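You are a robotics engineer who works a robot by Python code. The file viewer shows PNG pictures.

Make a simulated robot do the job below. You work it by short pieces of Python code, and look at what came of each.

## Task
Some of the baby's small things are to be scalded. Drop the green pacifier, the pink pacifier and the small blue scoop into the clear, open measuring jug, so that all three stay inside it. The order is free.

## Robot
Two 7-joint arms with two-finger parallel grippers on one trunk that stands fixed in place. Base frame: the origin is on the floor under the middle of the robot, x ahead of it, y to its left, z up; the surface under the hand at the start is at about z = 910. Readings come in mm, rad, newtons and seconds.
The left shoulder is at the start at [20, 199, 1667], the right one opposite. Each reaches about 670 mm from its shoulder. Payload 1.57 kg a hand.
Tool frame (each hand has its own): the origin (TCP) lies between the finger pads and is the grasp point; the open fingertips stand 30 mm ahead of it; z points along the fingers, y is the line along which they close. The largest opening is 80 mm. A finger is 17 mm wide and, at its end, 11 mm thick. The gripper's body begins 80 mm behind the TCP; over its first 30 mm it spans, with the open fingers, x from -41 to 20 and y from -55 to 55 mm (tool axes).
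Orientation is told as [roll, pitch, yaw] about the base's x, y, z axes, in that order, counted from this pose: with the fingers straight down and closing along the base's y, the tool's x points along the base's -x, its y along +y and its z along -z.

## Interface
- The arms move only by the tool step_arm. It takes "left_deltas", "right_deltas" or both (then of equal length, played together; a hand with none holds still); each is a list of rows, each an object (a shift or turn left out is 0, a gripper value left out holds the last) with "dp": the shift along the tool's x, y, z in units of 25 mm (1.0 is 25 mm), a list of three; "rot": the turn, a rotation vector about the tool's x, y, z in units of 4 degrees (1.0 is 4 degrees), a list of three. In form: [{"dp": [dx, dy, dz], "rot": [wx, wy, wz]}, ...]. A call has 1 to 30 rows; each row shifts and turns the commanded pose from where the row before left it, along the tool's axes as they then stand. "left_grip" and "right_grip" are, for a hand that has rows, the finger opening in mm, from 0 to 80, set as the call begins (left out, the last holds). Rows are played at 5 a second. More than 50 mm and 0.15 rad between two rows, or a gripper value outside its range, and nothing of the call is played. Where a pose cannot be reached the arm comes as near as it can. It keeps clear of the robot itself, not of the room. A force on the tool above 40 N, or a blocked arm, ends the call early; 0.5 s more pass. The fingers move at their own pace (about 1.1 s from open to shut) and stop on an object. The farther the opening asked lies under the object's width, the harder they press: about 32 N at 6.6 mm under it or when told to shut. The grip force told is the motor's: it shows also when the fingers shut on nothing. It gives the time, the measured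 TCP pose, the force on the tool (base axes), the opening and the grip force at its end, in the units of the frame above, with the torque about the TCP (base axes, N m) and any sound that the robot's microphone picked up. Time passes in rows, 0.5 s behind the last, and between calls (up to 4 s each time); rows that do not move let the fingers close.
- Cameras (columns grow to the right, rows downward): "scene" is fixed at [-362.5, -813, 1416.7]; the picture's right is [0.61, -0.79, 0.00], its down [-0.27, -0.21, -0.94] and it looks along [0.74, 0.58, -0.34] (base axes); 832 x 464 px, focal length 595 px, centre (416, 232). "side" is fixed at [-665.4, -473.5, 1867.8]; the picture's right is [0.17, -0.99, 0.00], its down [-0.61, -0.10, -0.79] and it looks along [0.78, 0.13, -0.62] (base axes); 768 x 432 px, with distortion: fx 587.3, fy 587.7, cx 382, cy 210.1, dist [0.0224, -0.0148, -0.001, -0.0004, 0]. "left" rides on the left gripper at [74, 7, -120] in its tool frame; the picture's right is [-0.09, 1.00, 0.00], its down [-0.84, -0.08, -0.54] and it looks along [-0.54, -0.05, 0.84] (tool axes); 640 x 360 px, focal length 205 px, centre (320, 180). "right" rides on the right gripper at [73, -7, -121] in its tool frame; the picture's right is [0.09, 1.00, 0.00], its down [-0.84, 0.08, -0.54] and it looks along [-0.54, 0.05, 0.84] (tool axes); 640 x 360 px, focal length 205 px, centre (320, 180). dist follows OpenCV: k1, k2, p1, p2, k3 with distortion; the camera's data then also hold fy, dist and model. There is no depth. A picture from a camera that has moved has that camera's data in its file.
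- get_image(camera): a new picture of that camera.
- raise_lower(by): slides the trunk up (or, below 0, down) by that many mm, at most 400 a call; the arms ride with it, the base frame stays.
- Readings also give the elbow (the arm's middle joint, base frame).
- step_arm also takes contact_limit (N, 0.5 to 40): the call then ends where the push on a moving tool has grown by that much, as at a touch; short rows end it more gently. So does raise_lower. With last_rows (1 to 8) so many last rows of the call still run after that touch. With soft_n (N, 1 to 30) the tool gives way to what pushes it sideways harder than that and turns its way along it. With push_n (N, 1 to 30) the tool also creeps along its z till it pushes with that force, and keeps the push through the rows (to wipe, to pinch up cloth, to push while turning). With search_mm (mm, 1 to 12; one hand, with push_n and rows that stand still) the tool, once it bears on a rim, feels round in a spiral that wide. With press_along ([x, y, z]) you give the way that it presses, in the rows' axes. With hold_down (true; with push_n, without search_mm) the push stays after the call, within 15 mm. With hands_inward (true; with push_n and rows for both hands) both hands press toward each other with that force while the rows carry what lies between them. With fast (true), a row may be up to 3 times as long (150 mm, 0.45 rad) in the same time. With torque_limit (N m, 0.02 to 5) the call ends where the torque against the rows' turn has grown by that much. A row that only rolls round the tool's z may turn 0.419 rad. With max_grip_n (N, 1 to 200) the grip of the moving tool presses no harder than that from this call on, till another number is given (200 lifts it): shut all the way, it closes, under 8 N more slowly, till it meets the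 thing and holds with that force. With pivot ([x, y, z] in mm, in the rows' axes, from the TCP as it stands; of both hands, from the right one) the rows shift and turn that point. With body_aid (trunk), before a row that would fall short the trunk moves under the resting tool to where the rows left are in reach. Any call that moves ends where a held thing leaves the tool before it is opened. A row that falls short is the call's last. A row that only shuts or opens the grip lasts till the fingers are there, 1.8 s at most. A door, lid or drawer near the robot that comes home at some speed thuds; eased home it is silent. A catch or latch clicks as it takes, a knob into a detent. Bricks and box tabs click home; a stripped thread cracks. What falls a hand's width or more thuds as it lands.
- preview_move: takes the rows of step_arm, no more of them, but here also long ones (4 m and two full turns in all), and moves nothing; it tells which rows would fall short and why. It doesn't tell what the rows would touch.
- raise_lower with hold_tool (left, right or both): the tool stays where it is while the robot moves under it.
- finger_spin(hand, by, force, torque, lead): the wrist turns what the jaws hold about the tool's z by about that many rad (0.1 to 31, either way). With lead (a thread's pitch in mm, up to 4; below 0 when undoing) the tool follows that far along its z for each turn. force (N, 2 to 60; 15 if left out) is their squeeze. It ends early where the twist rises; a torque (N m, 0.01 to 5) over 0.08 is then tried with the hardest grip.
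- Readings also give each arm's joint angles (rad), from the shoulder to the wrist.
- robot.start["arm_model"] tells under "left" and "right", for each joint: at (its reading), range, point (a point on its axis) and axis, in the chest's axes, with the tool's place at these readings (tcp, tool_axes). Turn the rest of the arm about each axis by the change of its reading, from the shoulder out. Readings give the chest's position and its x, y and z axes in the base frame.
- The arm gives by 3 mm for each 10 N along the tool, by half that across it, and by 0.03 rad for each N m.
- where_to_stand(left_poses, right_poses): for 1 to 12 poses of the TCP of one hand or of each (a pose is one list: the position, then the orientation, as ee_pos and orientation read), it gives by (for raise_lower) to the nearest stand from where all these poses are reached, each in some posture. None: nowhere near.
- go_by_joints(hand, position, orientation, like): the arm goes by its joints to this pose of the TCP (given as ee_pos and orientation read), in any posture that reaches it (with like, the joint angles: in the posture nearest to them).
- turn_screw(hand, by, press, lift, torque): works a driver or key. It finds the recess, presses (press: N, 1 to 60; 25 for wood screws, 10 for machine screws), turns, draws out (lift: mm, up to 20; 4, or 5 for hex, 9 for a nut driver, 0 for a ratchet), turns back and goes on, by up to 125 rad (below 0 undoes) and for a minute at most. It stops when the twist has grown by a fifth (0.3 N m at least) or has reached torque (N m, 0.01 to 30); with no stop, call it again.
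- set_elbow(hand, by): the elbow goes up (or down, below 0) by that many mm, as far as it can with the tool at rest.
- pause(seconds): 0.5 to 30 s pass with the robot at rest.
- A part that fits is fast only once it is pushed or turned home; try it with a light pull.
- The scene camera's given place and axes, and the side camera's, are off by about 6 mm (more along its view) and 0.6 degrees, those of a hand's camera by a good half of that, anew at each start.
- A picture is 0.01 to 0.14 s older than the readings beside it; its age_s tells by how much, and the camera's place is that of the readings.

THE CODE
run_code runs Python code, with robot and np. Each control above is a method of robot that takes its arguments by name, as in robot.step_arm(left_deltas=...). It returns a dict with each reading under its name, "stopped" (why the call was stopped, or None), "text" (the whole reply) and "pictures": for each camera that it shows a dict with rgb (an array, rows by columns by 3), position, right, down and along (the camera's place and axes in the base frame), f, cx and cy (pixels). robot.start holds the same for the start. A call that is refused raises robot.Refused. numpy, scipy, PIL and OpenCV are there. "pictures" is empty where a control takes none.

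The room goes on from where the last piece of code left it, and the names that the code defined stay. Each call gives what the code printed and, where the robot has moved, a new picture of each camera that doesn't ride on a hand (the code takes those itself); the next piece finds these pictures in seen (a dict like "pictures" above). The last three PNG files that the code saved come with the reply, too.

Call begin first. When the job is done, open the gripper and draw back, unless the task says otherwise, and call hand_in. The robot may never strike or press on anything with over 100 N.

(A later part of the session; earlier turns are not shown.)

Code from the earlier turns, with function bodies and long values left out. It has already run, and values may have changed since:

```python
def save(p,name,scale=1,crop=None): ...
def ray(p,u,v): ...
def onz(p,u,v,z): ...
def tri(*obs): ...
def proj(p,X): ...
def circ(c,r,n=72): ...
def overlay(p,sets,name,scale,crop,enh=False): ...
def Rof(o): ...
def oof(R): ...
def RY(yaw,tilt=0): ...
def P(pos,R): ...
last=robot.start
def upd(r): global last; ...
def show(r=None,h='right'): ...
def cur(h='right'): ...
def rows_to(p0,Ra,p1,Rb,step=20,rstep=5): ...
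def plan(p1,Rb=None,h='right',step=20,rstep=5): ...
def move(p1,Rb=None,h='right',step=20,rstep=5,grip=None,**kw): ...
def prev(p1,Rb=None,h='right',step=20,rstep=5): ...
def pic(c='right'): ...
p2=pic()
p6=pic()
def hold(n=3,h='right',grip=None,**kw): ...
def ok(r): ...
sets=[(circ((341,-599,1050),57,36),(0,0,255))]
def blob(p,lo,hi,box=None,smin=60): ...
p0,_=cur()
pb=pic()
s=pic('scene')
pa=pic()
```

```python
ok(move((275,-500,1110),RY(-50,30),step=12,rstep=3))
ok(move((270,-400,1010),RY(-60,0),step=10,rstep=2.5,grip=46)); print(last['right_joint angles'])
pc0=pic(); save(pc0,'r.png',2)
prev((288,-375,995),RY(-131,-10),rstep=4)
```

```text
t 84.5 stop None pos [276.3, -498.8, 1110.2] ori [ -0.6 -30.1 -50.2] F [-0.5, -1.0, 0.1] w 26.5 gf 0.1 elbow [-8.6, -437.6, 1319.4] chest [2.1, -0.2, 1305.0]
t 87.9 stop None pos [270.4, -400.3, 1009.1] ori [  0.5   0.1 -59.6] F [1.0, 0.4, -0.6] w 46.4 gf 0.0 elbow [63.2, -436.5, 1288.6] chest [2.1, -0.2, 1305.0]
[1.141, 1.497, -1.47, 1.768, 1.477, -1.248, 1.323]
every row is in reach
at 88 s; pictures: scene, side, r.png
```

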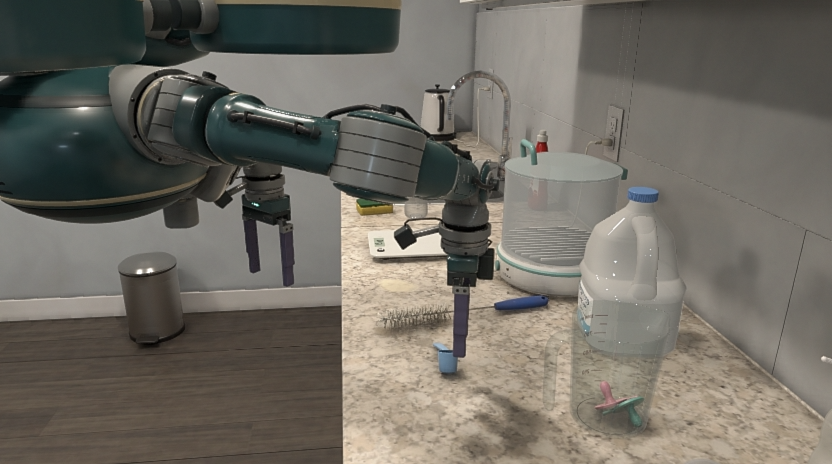

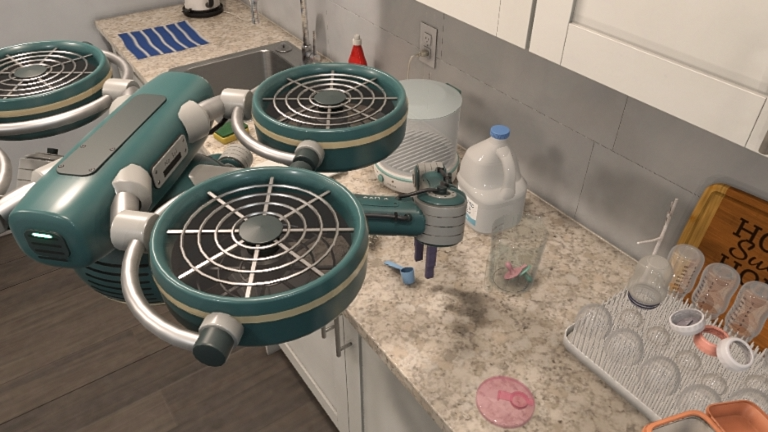

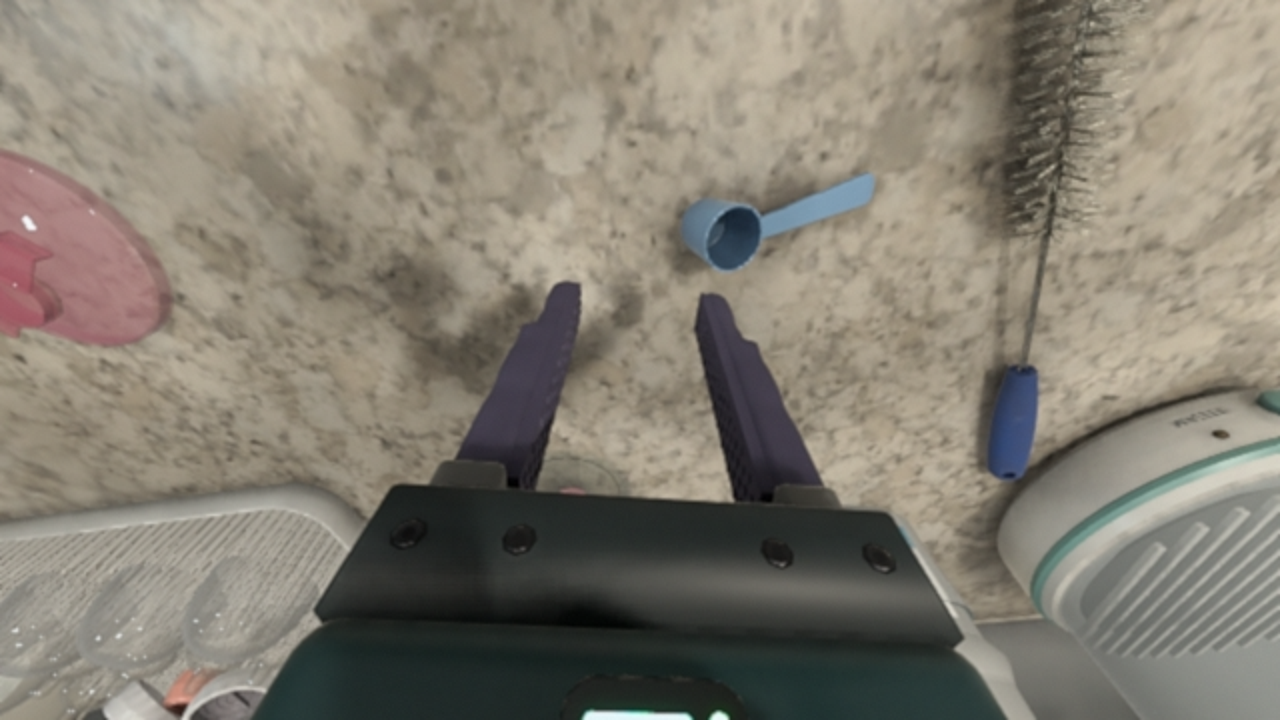

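```python
ok(move((287,-375,995),RY(-131,-10),rstep=4)); print(last['right_joint angles'])
pc=pic(); save(pc,'r.png',5,(230,20,410,190))
s=pic('scene'); save(s,'s.png',6,(400,290,500,400))
print('rim',tri((pc0,367,118.5),(p6,436,172.7),(p2,355.5,130.5)))
print('end',tri((pc0,436,94),(p6,489.5,160.5),(p2,395,135.5)))
```

```text
t 92.0 stop None pos [286.0, -374.0, 996.0] ori [   0.     9.6 -130.9] F [0.0, -0.2, 0.1] w 46.4 gf 0.1 elbow [60.5, -436.1, 1286.4] chest [2.1, -0.2, 1305.0]
[1.044, 1.496, -1.435, 1.77, 1.552, -1.056, 2.536]
rim (array([ 295.5, -360.3,  937.8]), [1.3, 0.9, 2.2])
end (array([ 343.4, -302.6,  911.3]), [0.9, 1.0, 0.4])
at 92 s; pictures: scene, side, r.png, s.png
```

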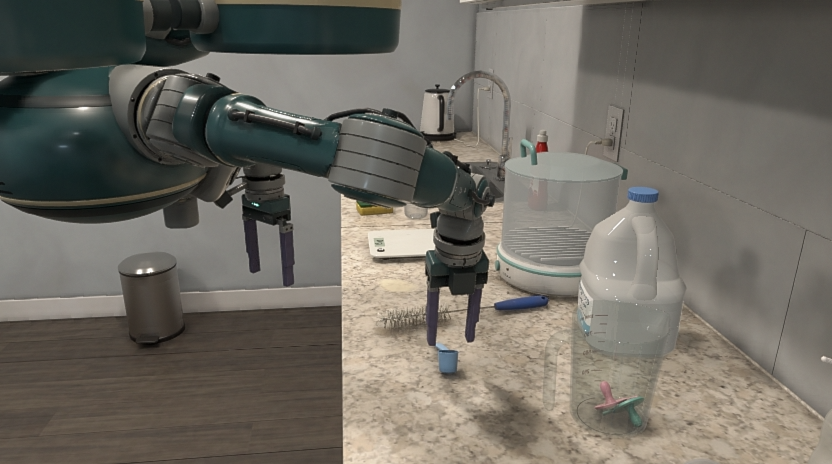

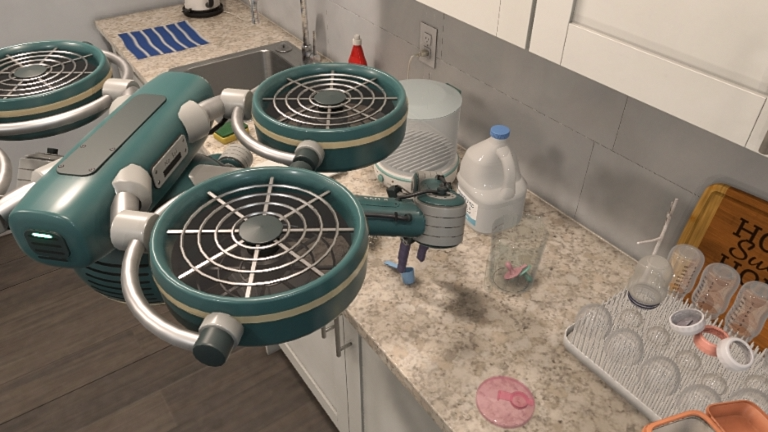

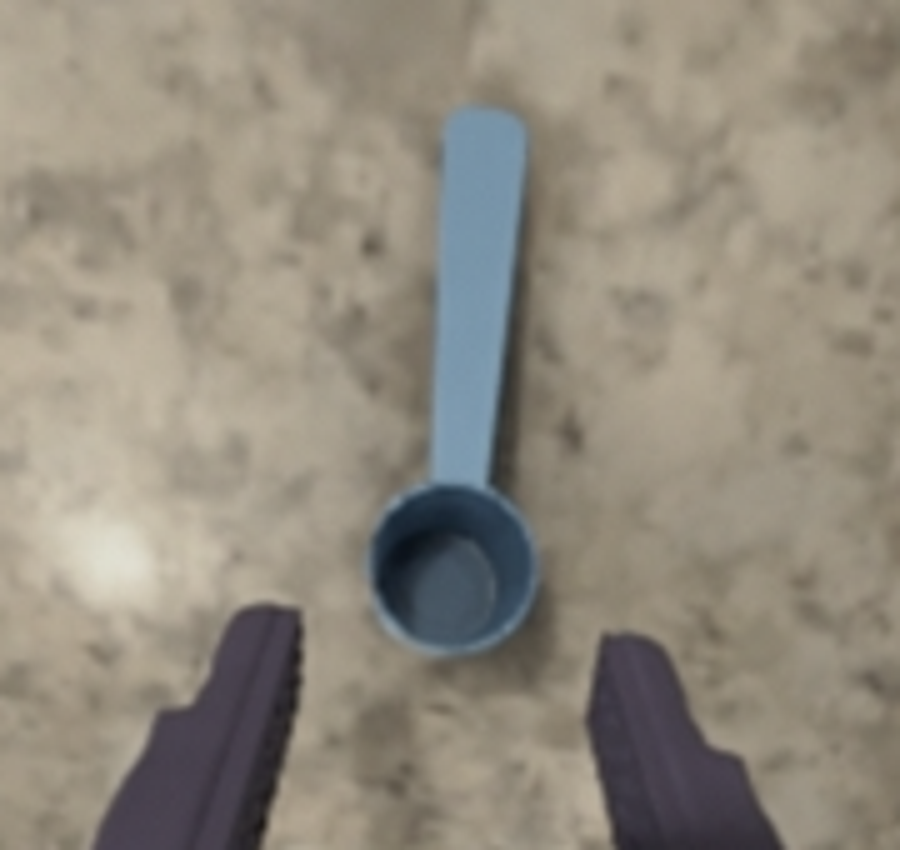

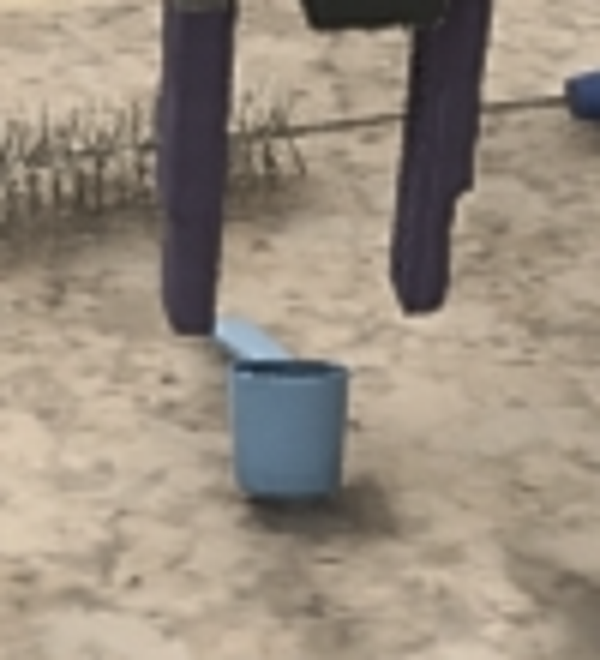

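```python
rim,e=tri((pc0,367,118.5),(pc,230+453/5,20+568/5),(p6,436,172.7)); print(rim,e)
end,e=tri((pc0,436,94),(pc,230+487/5,20+108/5),(p6,489.5,160.5)); print(end,e)
u=(end-rim);print(np.linalg.norm(u),np.degrees(np.arctan2(u[1],u[0])));u/=np.linalg.norm(u)
side=np.cross([0,0,1],u);side/=np.linalg.norm(side);ax=np.cross(u,side);print(u,ax)
Rg=RY(-131,-10)
ctr=rim-13*ax+Rg@np.array([-1.5,-1,0]);print(ctr)
T=ctr-Rg[:,2]*((ctr[2]-914.5)/-Rg[2,2]*-1+30);print(T,T+30*Rg[:,2])
```

```text
[ 296.1 -359.6  936.9] [0.9, 1.1, 0.5]
[ 346.6 -301.5  907.6] [1.0, 0.4, 1.2]
82.3671657883164 49.00312291359532
[ 0.61310839  0.70537816 -0.35572427] [0.23336149 0.26848123 0.93459095]
[ 291.34245307 -363.54906279  924.48984539]
[ 289.08038381 -366.15127581  944.04423259] [ 292.49808745 -362.21965751  914.5       ]
at 92 s; pictures: none, as the robot has not moved
```

```python
ok(move(T-35*Rg[:,2],Rg,step=6))
ok(move(T,Rg,step=4,contact_limit=3))
pd=pic(); save(pd,'r.png',5,(230,20,410,190))
s=pic('scene'); save(s,'s.png',6,(400,290,500,400))
```

```text
t 93.1 stop None pos [284.6, -372.0, 977.6] ori [ 1.000e-01  1.010e+01 -1.314e+02] F [0.0, -0.5, -1.0] w 46.4 gf 0.1 elbow [62.3, -435.7, 1281.3] chest [2.1, -0.2, 1305.0]
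t 95.3 stop None pos [289.4, -366.1, 944.6] ori [ 1.000e-01  1.010e+01 -1.309e+02] F [0.7, 0.3, 0.2] w 46.4 gf 0.1 elbow [73.9, -430.6, 1264.8] chest [2.1, -0.2, 1305.0]
at 95 s; pictures: scene, side, r.png, s.png
```

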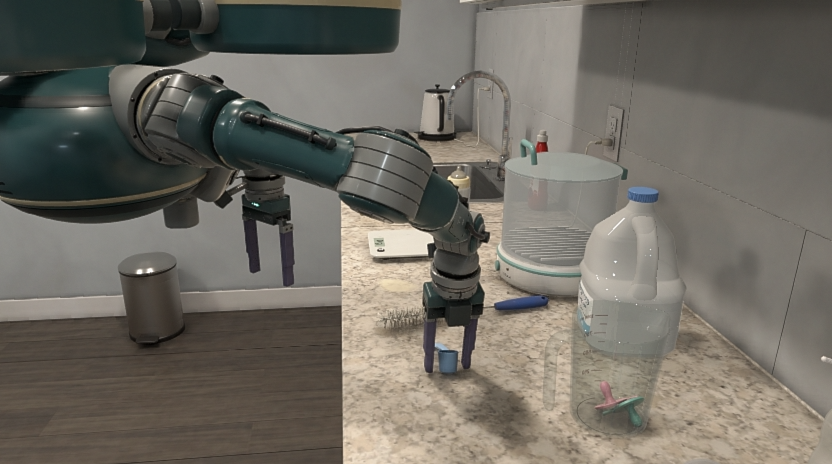

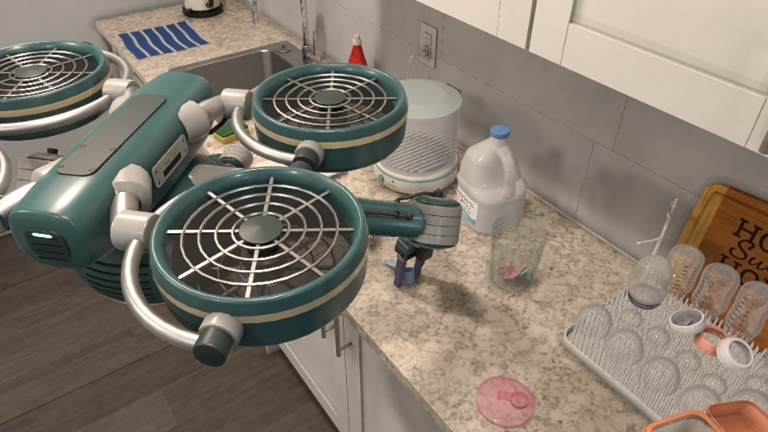

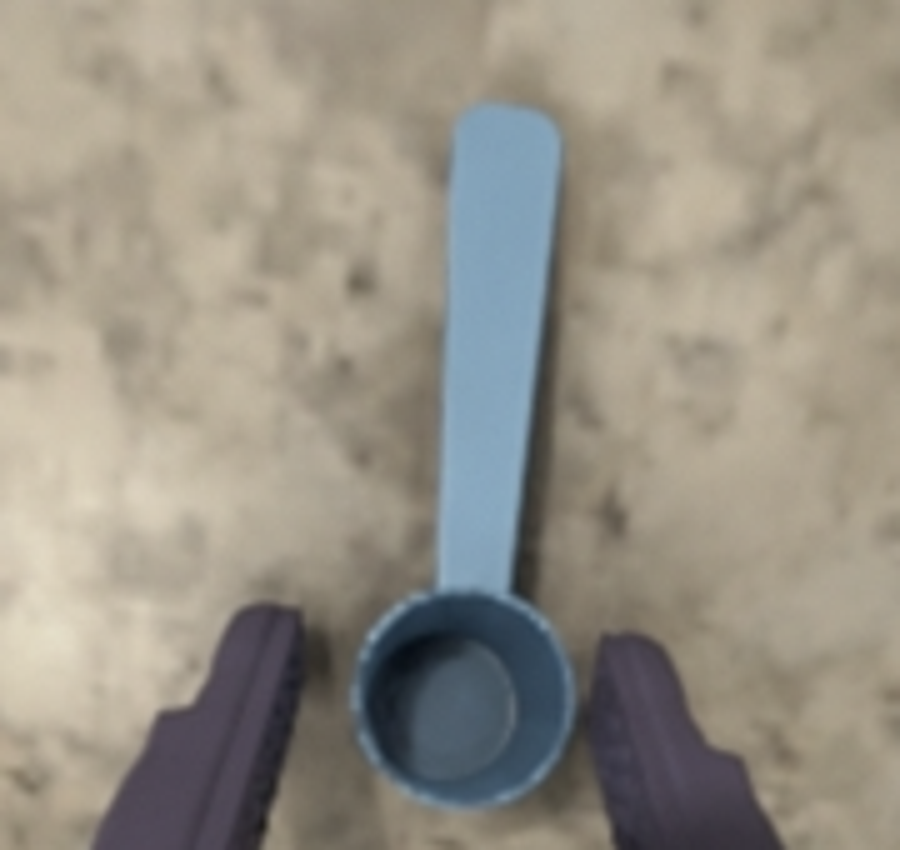

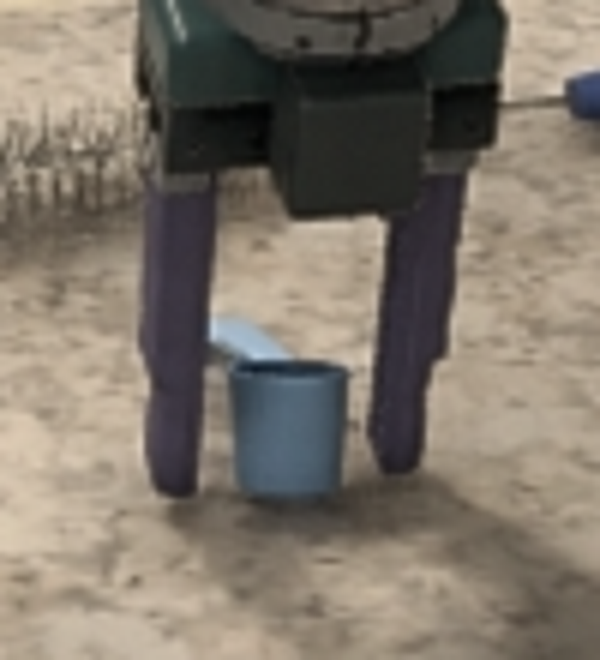

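```python
p0,Ra=cur()
print('rim in tool',Ra.T@(onz(pd,230+464/5,20+698/5,937)-p0))
ok(move(p0+Ra@np.array([4,2.2,0]),Rg,step=2,contact_limit=3))
hold(8,grip=0,max_grip_n=12)
pd=pic(); save(pd,'r0.png',5,(230,20,410,190))
p0,_=cur()
ok(move(p0+[0,0,50],step=8))
pd=pic(); save(pd,'r.png',5,(230,20,410,190))
s=pic('scene'); save(s,'s.png',6,(400,290,500,400))
```

```text
rim in tool [7.6846965  1.94180123 9.09910215]
t 96.2 stop None pos [293.3, -364.8, 944.5] ori [ 1.000e-01  1.010e+01 -1.309e+02] F [0.9, 0.0, 0.2] w 46.4 gf 0.1 elbow [80.0, -430.7, 1264.2] chest [2.1, -0.2, 1305.0]
t 99.7 stop None pos [293.7, -362.7, 945.3] ori [ 1.00e-01  9.80e+00 -1.31e+02] F [0.1, 0.5, 0.2] w 29.6 gf 9.9 elbow [82.0, -428.3, 1263.8] chest [2.1, -0.2, 1305.0]
t 101.6 stop None pos [294.9, -365.4, 996.0] ori [ 1.000e-01  9.700e+00 -1.309e+02] F [0.1, -0.2, 0.5] w 29.6 gf 10.1 elbow [70.5, -433.3, 1284.7] chest [2.1, -0.2, 1305.0]
at 102 s; pictures: scene, side, r0.png, r.png, s.png
```

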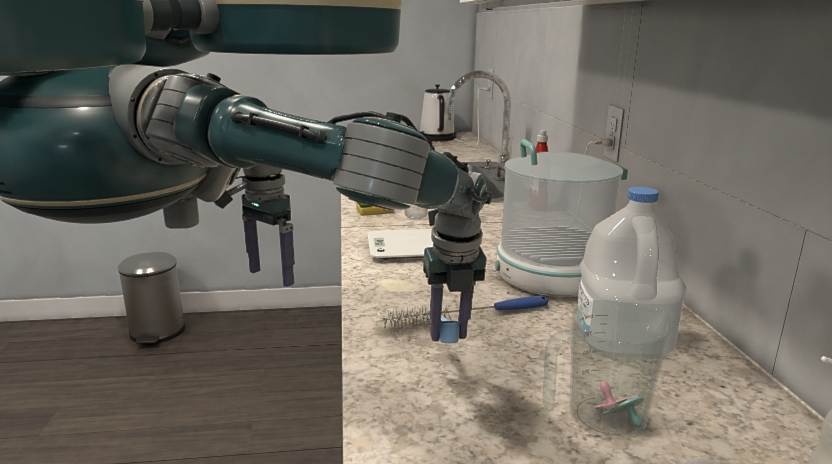

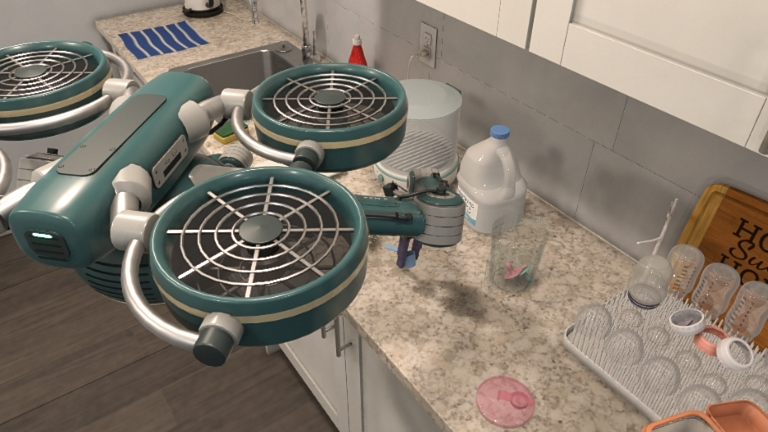

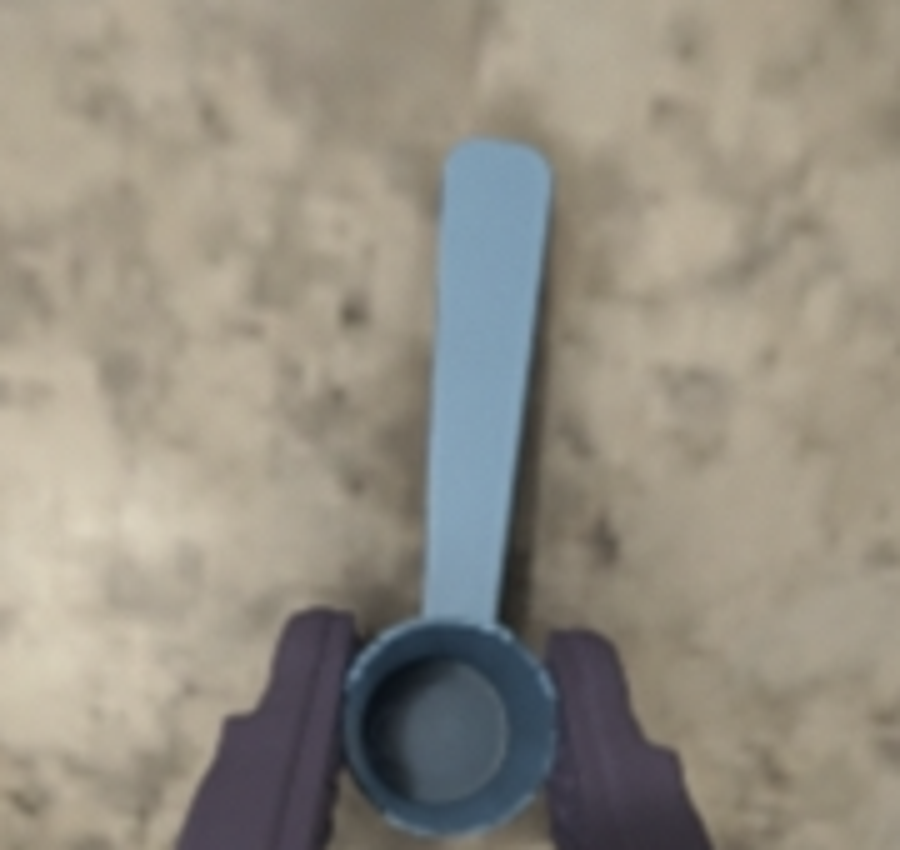

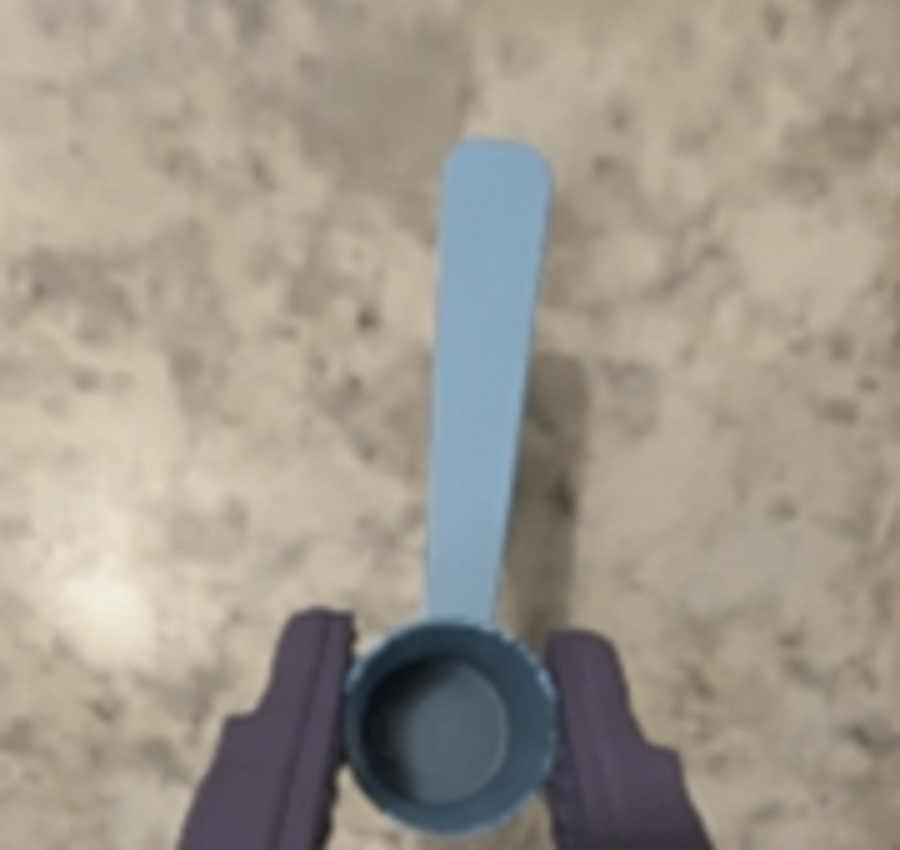

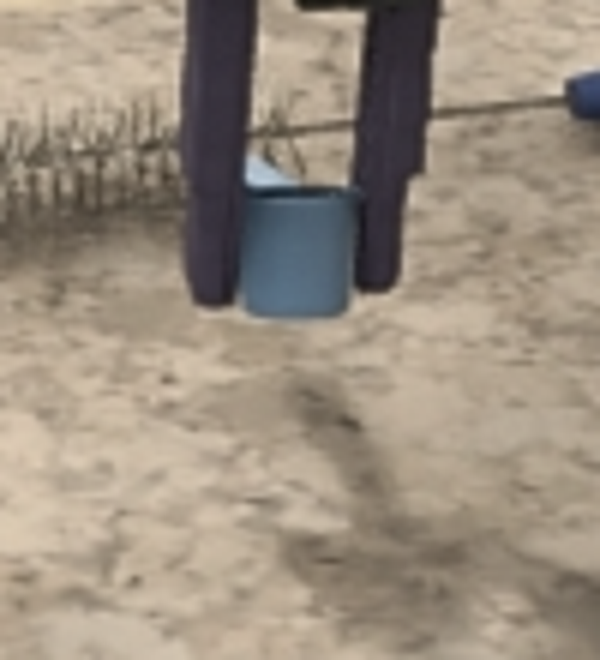

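```python
r=upd(robot.raise_lower(by=35)); show()
ok(move((265,-410,1045),RY(-55,0),step=10,rstep=3.5)); print(last['right_joint angles'])
p0,Ra=cur()
rows=rows_to(p0,Ra,(275,-490,1155),RY(-50,35),30,6)+rows_to(np.array((275,-490,1155.)),RY(-50,35),(340,-597,1155),RY(-50,35),30,8)+rows_to(np.array((340,-597,1155.)),RY(-50,35),(340,-597,1055),RY(-50,35),30,8)
print(robot.preview_move(right_deltas=rows)['text'])
ok(move((275,-490,1155),RY(-50,35),step=10,rstep=2))
pd=pic(); save(pd,'r.png',2)
```

```text
t 102.8 stop None pos [294.4, -364.5, 1031.1] ori [ 1.00e-01  9.80e+00 -1.31e+02] F [0.2, 0.1, 0.3] w 29.6 gf 9.4 elbow [69.3, -432.6, 1317.3] chest [0.9, -0.3, 1339.3]
t 107.6 stop None pos [265.7, -411.1, 1044.8] ori [  0.    0.2 -55.1] F [0.0, 0.4, -1.0] w 29.6 gf 9.5 elbow [57.0, -436.9, 1322.9] chest [0.9, -0.3, 1339.3]
[1.059, 1.517, -1.388, 1.749, 1.487, -1.255, 1.204]
every row is in reach
t 111.6 stop None pos [274.8, -489.1, 1153.7] ori [  0.2 -35.2 -50. ] F [-0.1, 0.3, -0.7] w 29.6 gf 9.7 elbow [-19.3, -436.2, 1366.8] chest [0.9, -0.3, 1339.3]
at 112 s; pictures: scene, side, r.png
```

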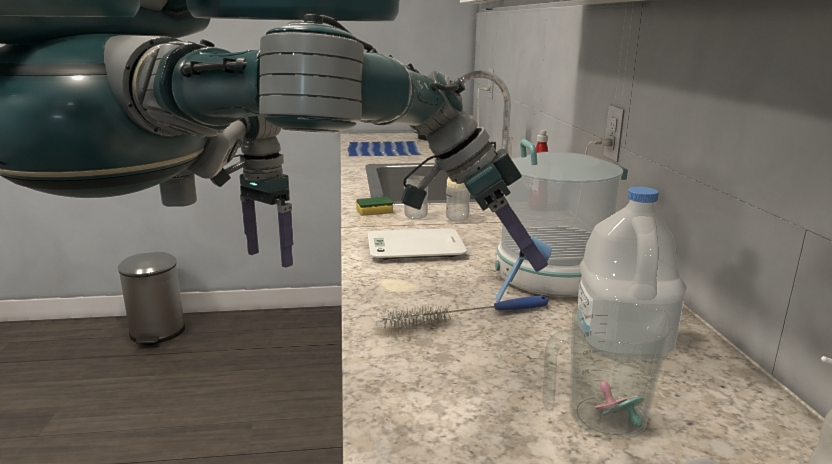

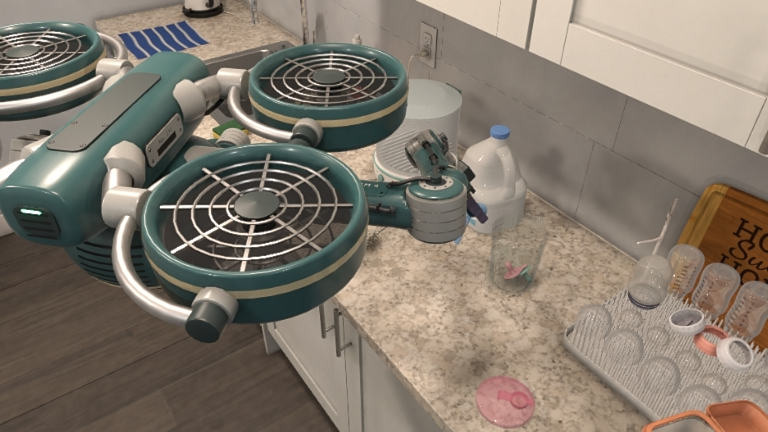

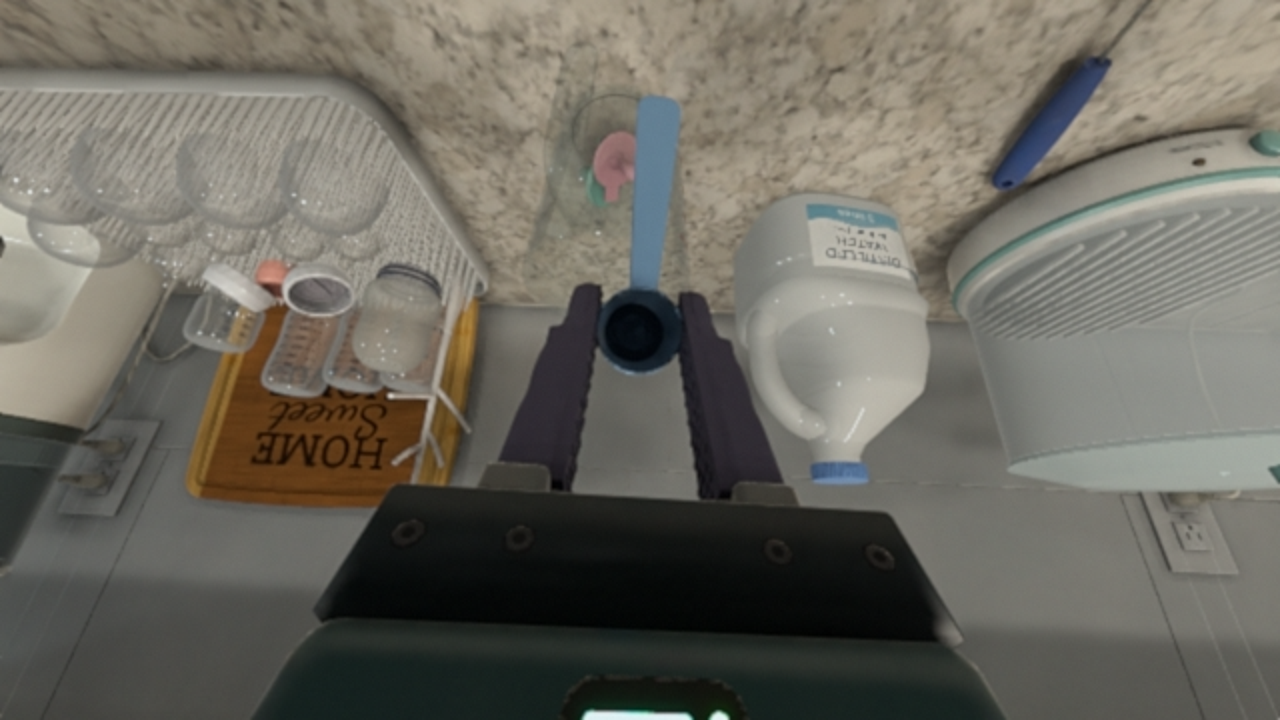

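```python
r=upd(robot.set_elbow(hand='right',by=-50)); show()
ok(move((340,-596,1156),RY(-50,35),step=10,rstep=2))
pd=pic(); overlay(pd,sets,'r.png',4,(200,0,440,220))
s=pic('scene'); save(s,'s.png',4,(520,220,720,450))
```

```text
t 112.5 stop stopped (left hand): the arm was blocked (arm near the robot's body); the commanded pose is now the measured one pos [275.0, -489.4, 1153.4] ori [  0.3 -35.2 -50. ] F [-0.2, 0.4, -0.7] w 29.6 gf 9.3 elbow [-21.9, -434.6, 1357.9] chest [-0.1, 0.7, 1342.4]
t 116.0 stop None pos [339.8, -597.9, 1156.5] ori [ -0.1 -34.9 -50.1] F [0.0, -0.4, -1.0] w 29.6 gf 9.8 elbow [53.0, -434.9, 1338.0] chest [-0.1, 0.7, 1342.4]
at 116 s; pictures: scene, side, r.png, s.png
```

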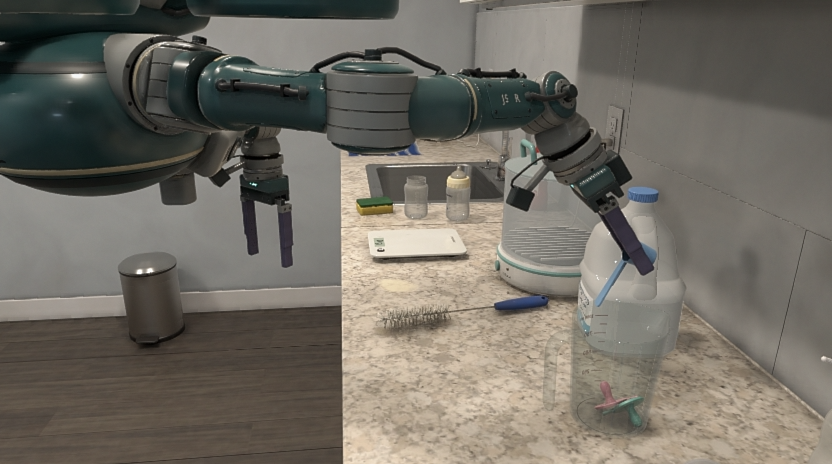

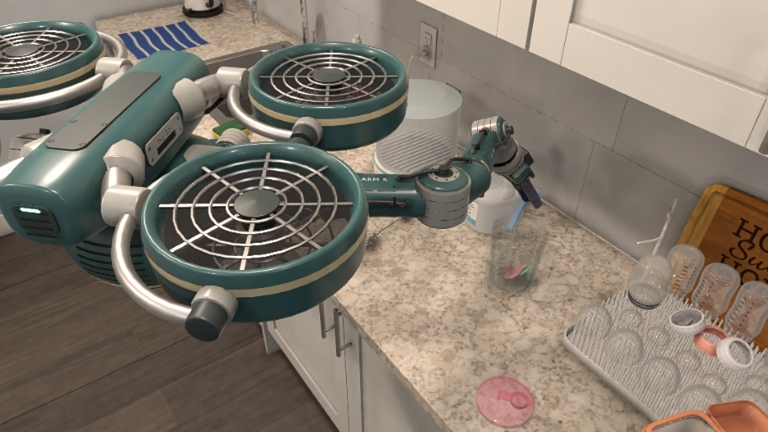

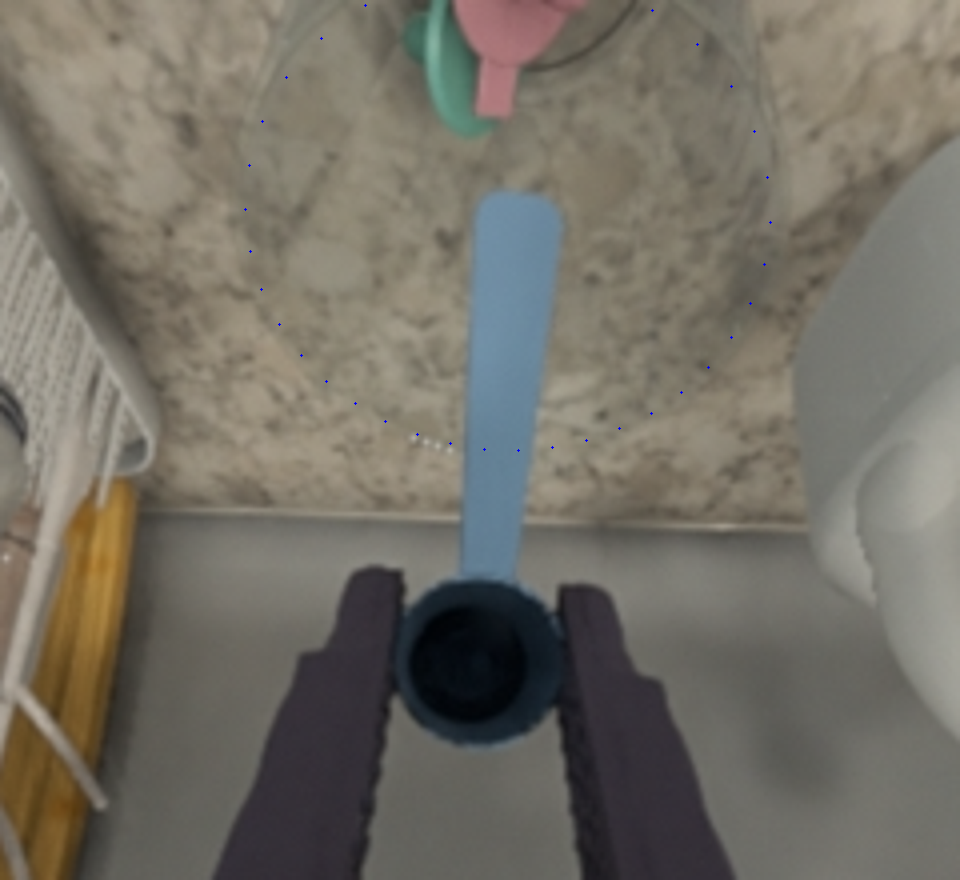

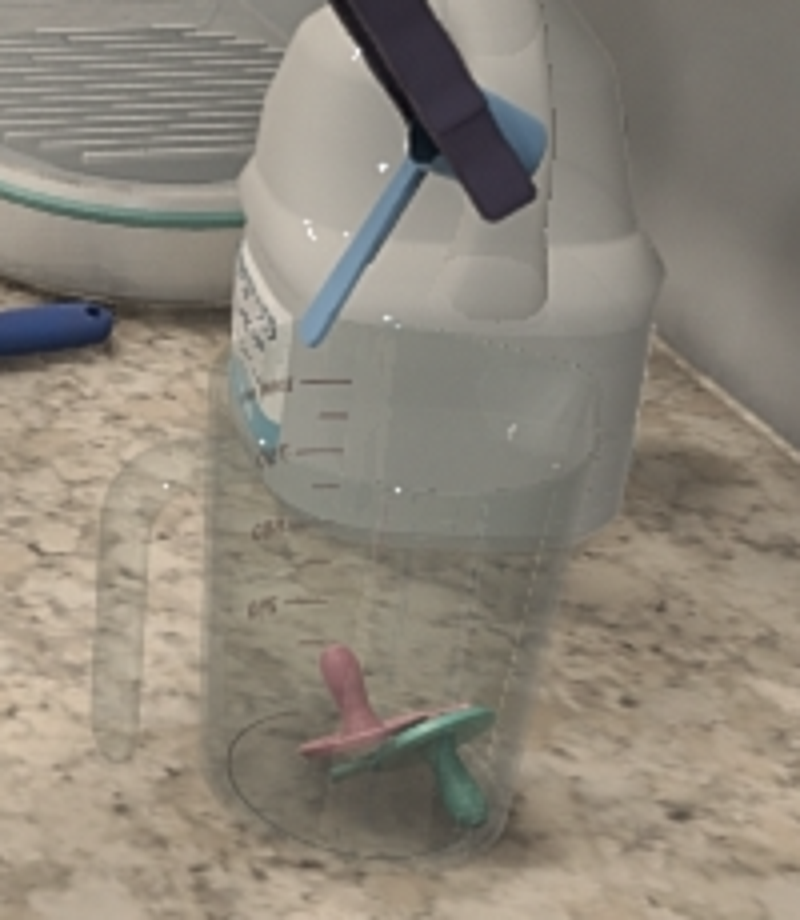

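```python
show(h='left'); print(last['left_joint angles'])
r=move((340,-596,1054),RY(-50,35),step=6,contact_limit=2.5)
pd=pic(); save(pd,'r.png',2)
s=pic('scene'); save(s,'s.png',4,(480,220,720,450))
```

```text
t 116.0 stop None pos [240.7, -22.0, 1053.1] ori [ 0.   0.  -0.1] F [-0.1, -0.3, -0.8] w 80.2 gf 0.2 elbow [214.1, 190.9, 1197.4] chest [-0.1, 0.7, 1342.4]
[0.89, 0.063, -1.251, 1.834, 0.937, -1.943, 1.536]
t 120.6 stop None pos [340.3, -594.1, 1054.8] ori [ -0.1 -35.  -50.1] F [0.1, 0.8, 0.4] w 29.6 gf 9.7 elbow [69.8, -432.1, 1314.9] chest [-0.1, 0.7, 1342.4]
at 121 s; pictures: scene, side, r.png, s.png
```

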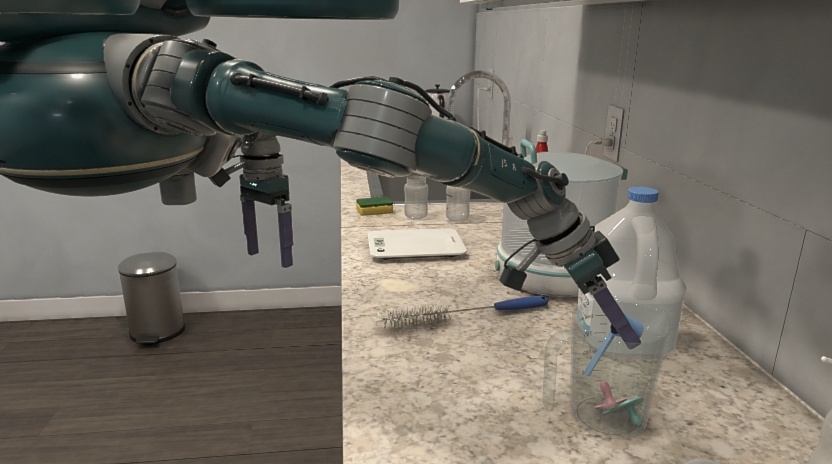

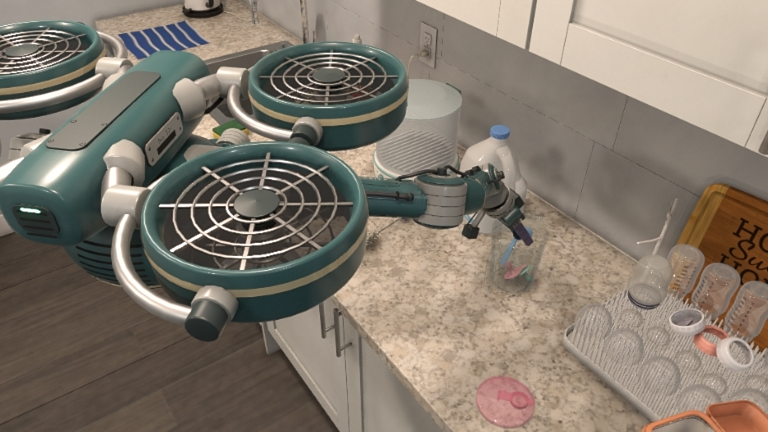

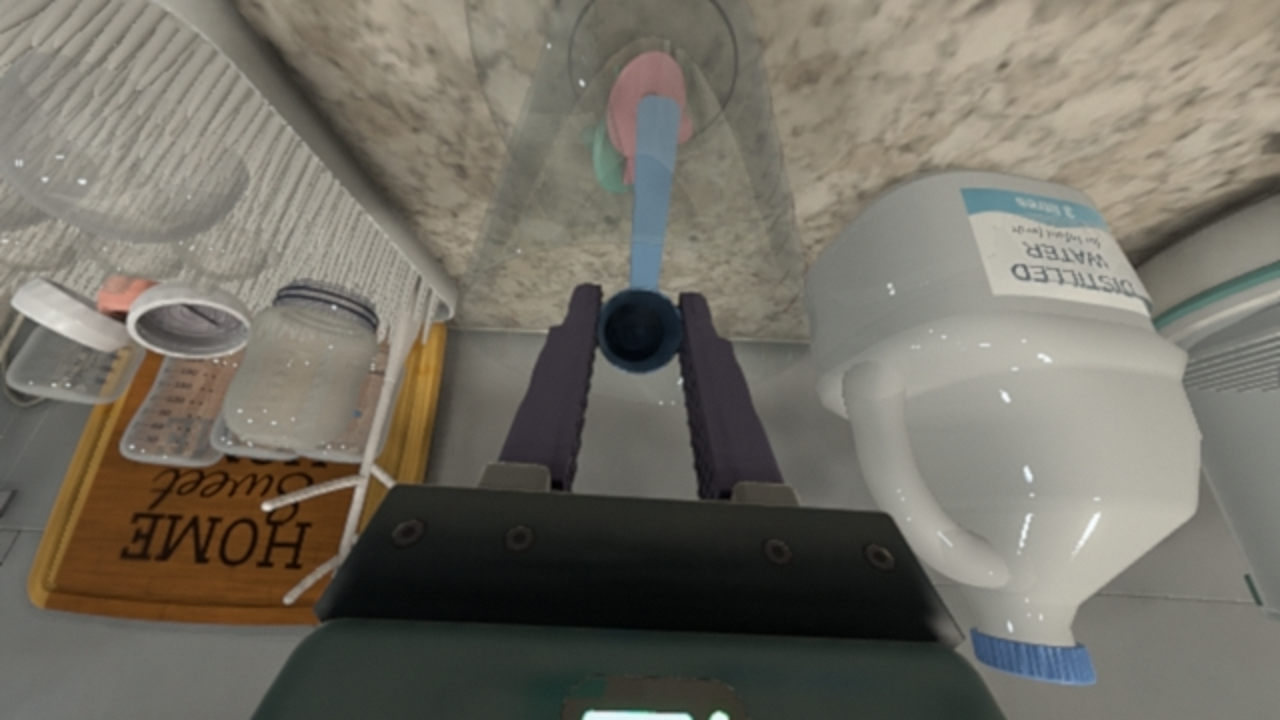

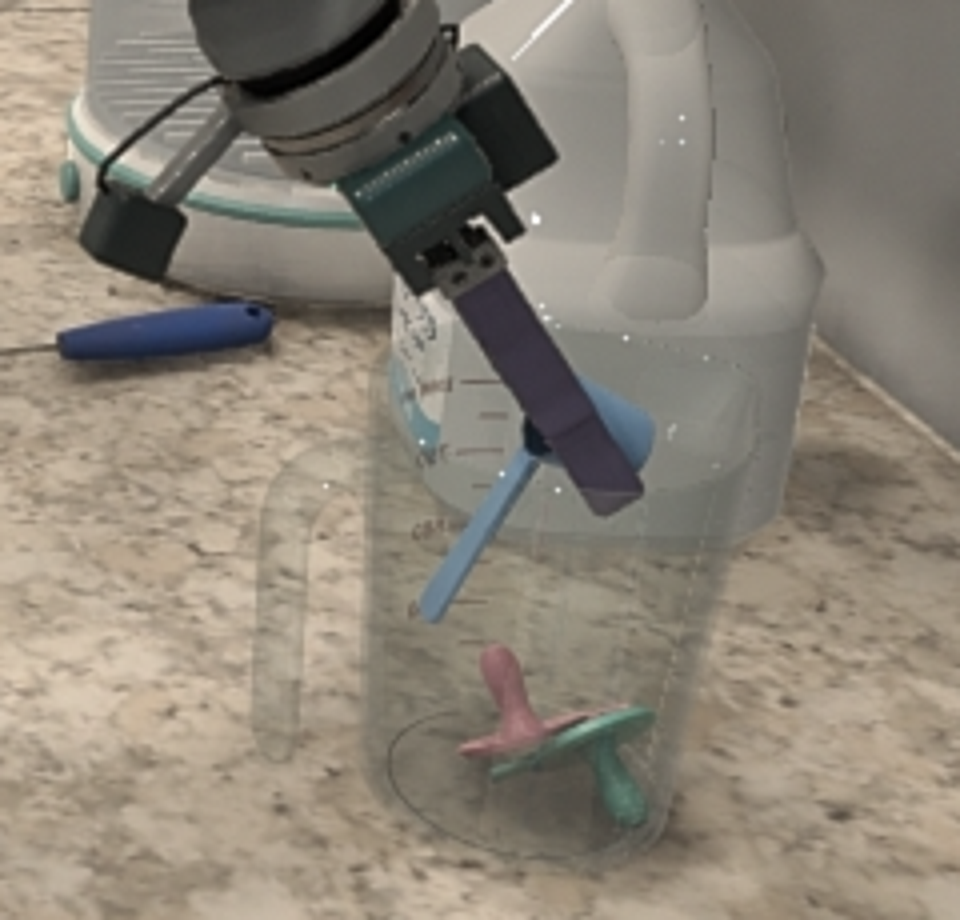

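```python
ok(move((340.5,-596,1044),RY(-50,35),step=4,contact_limit=2.5))
r=hold(6,grip=38)
s=pic('scene'); save(s,'s0.png',4,(480,220,720,450))
pd=pic(); save(pd,'r.png',2)
```

```text
t 121.6 stop None pos [340.3, -597.0, 1042.7] ori [  0. -35. -50.] F [-0.1, 0.5, 0.1] w 29.6 gf 9.3 elbow [74.2, -430.1, 1308.0] chest [-0.1, 0.7, 1342.4]
t 123.2 stop None pos [340.1, -597.2, 1042.8] ori [ -0.1 -34.8 -49.4] F [-0.1, -0.4, -0.5] w 38.2 gf 0.1 elbow [78.1, -434.2, 1308.3] chest [-0.1, 0.7, 1342.4]
at 123 s; pictures: scene, side, s0.png, r.png
```

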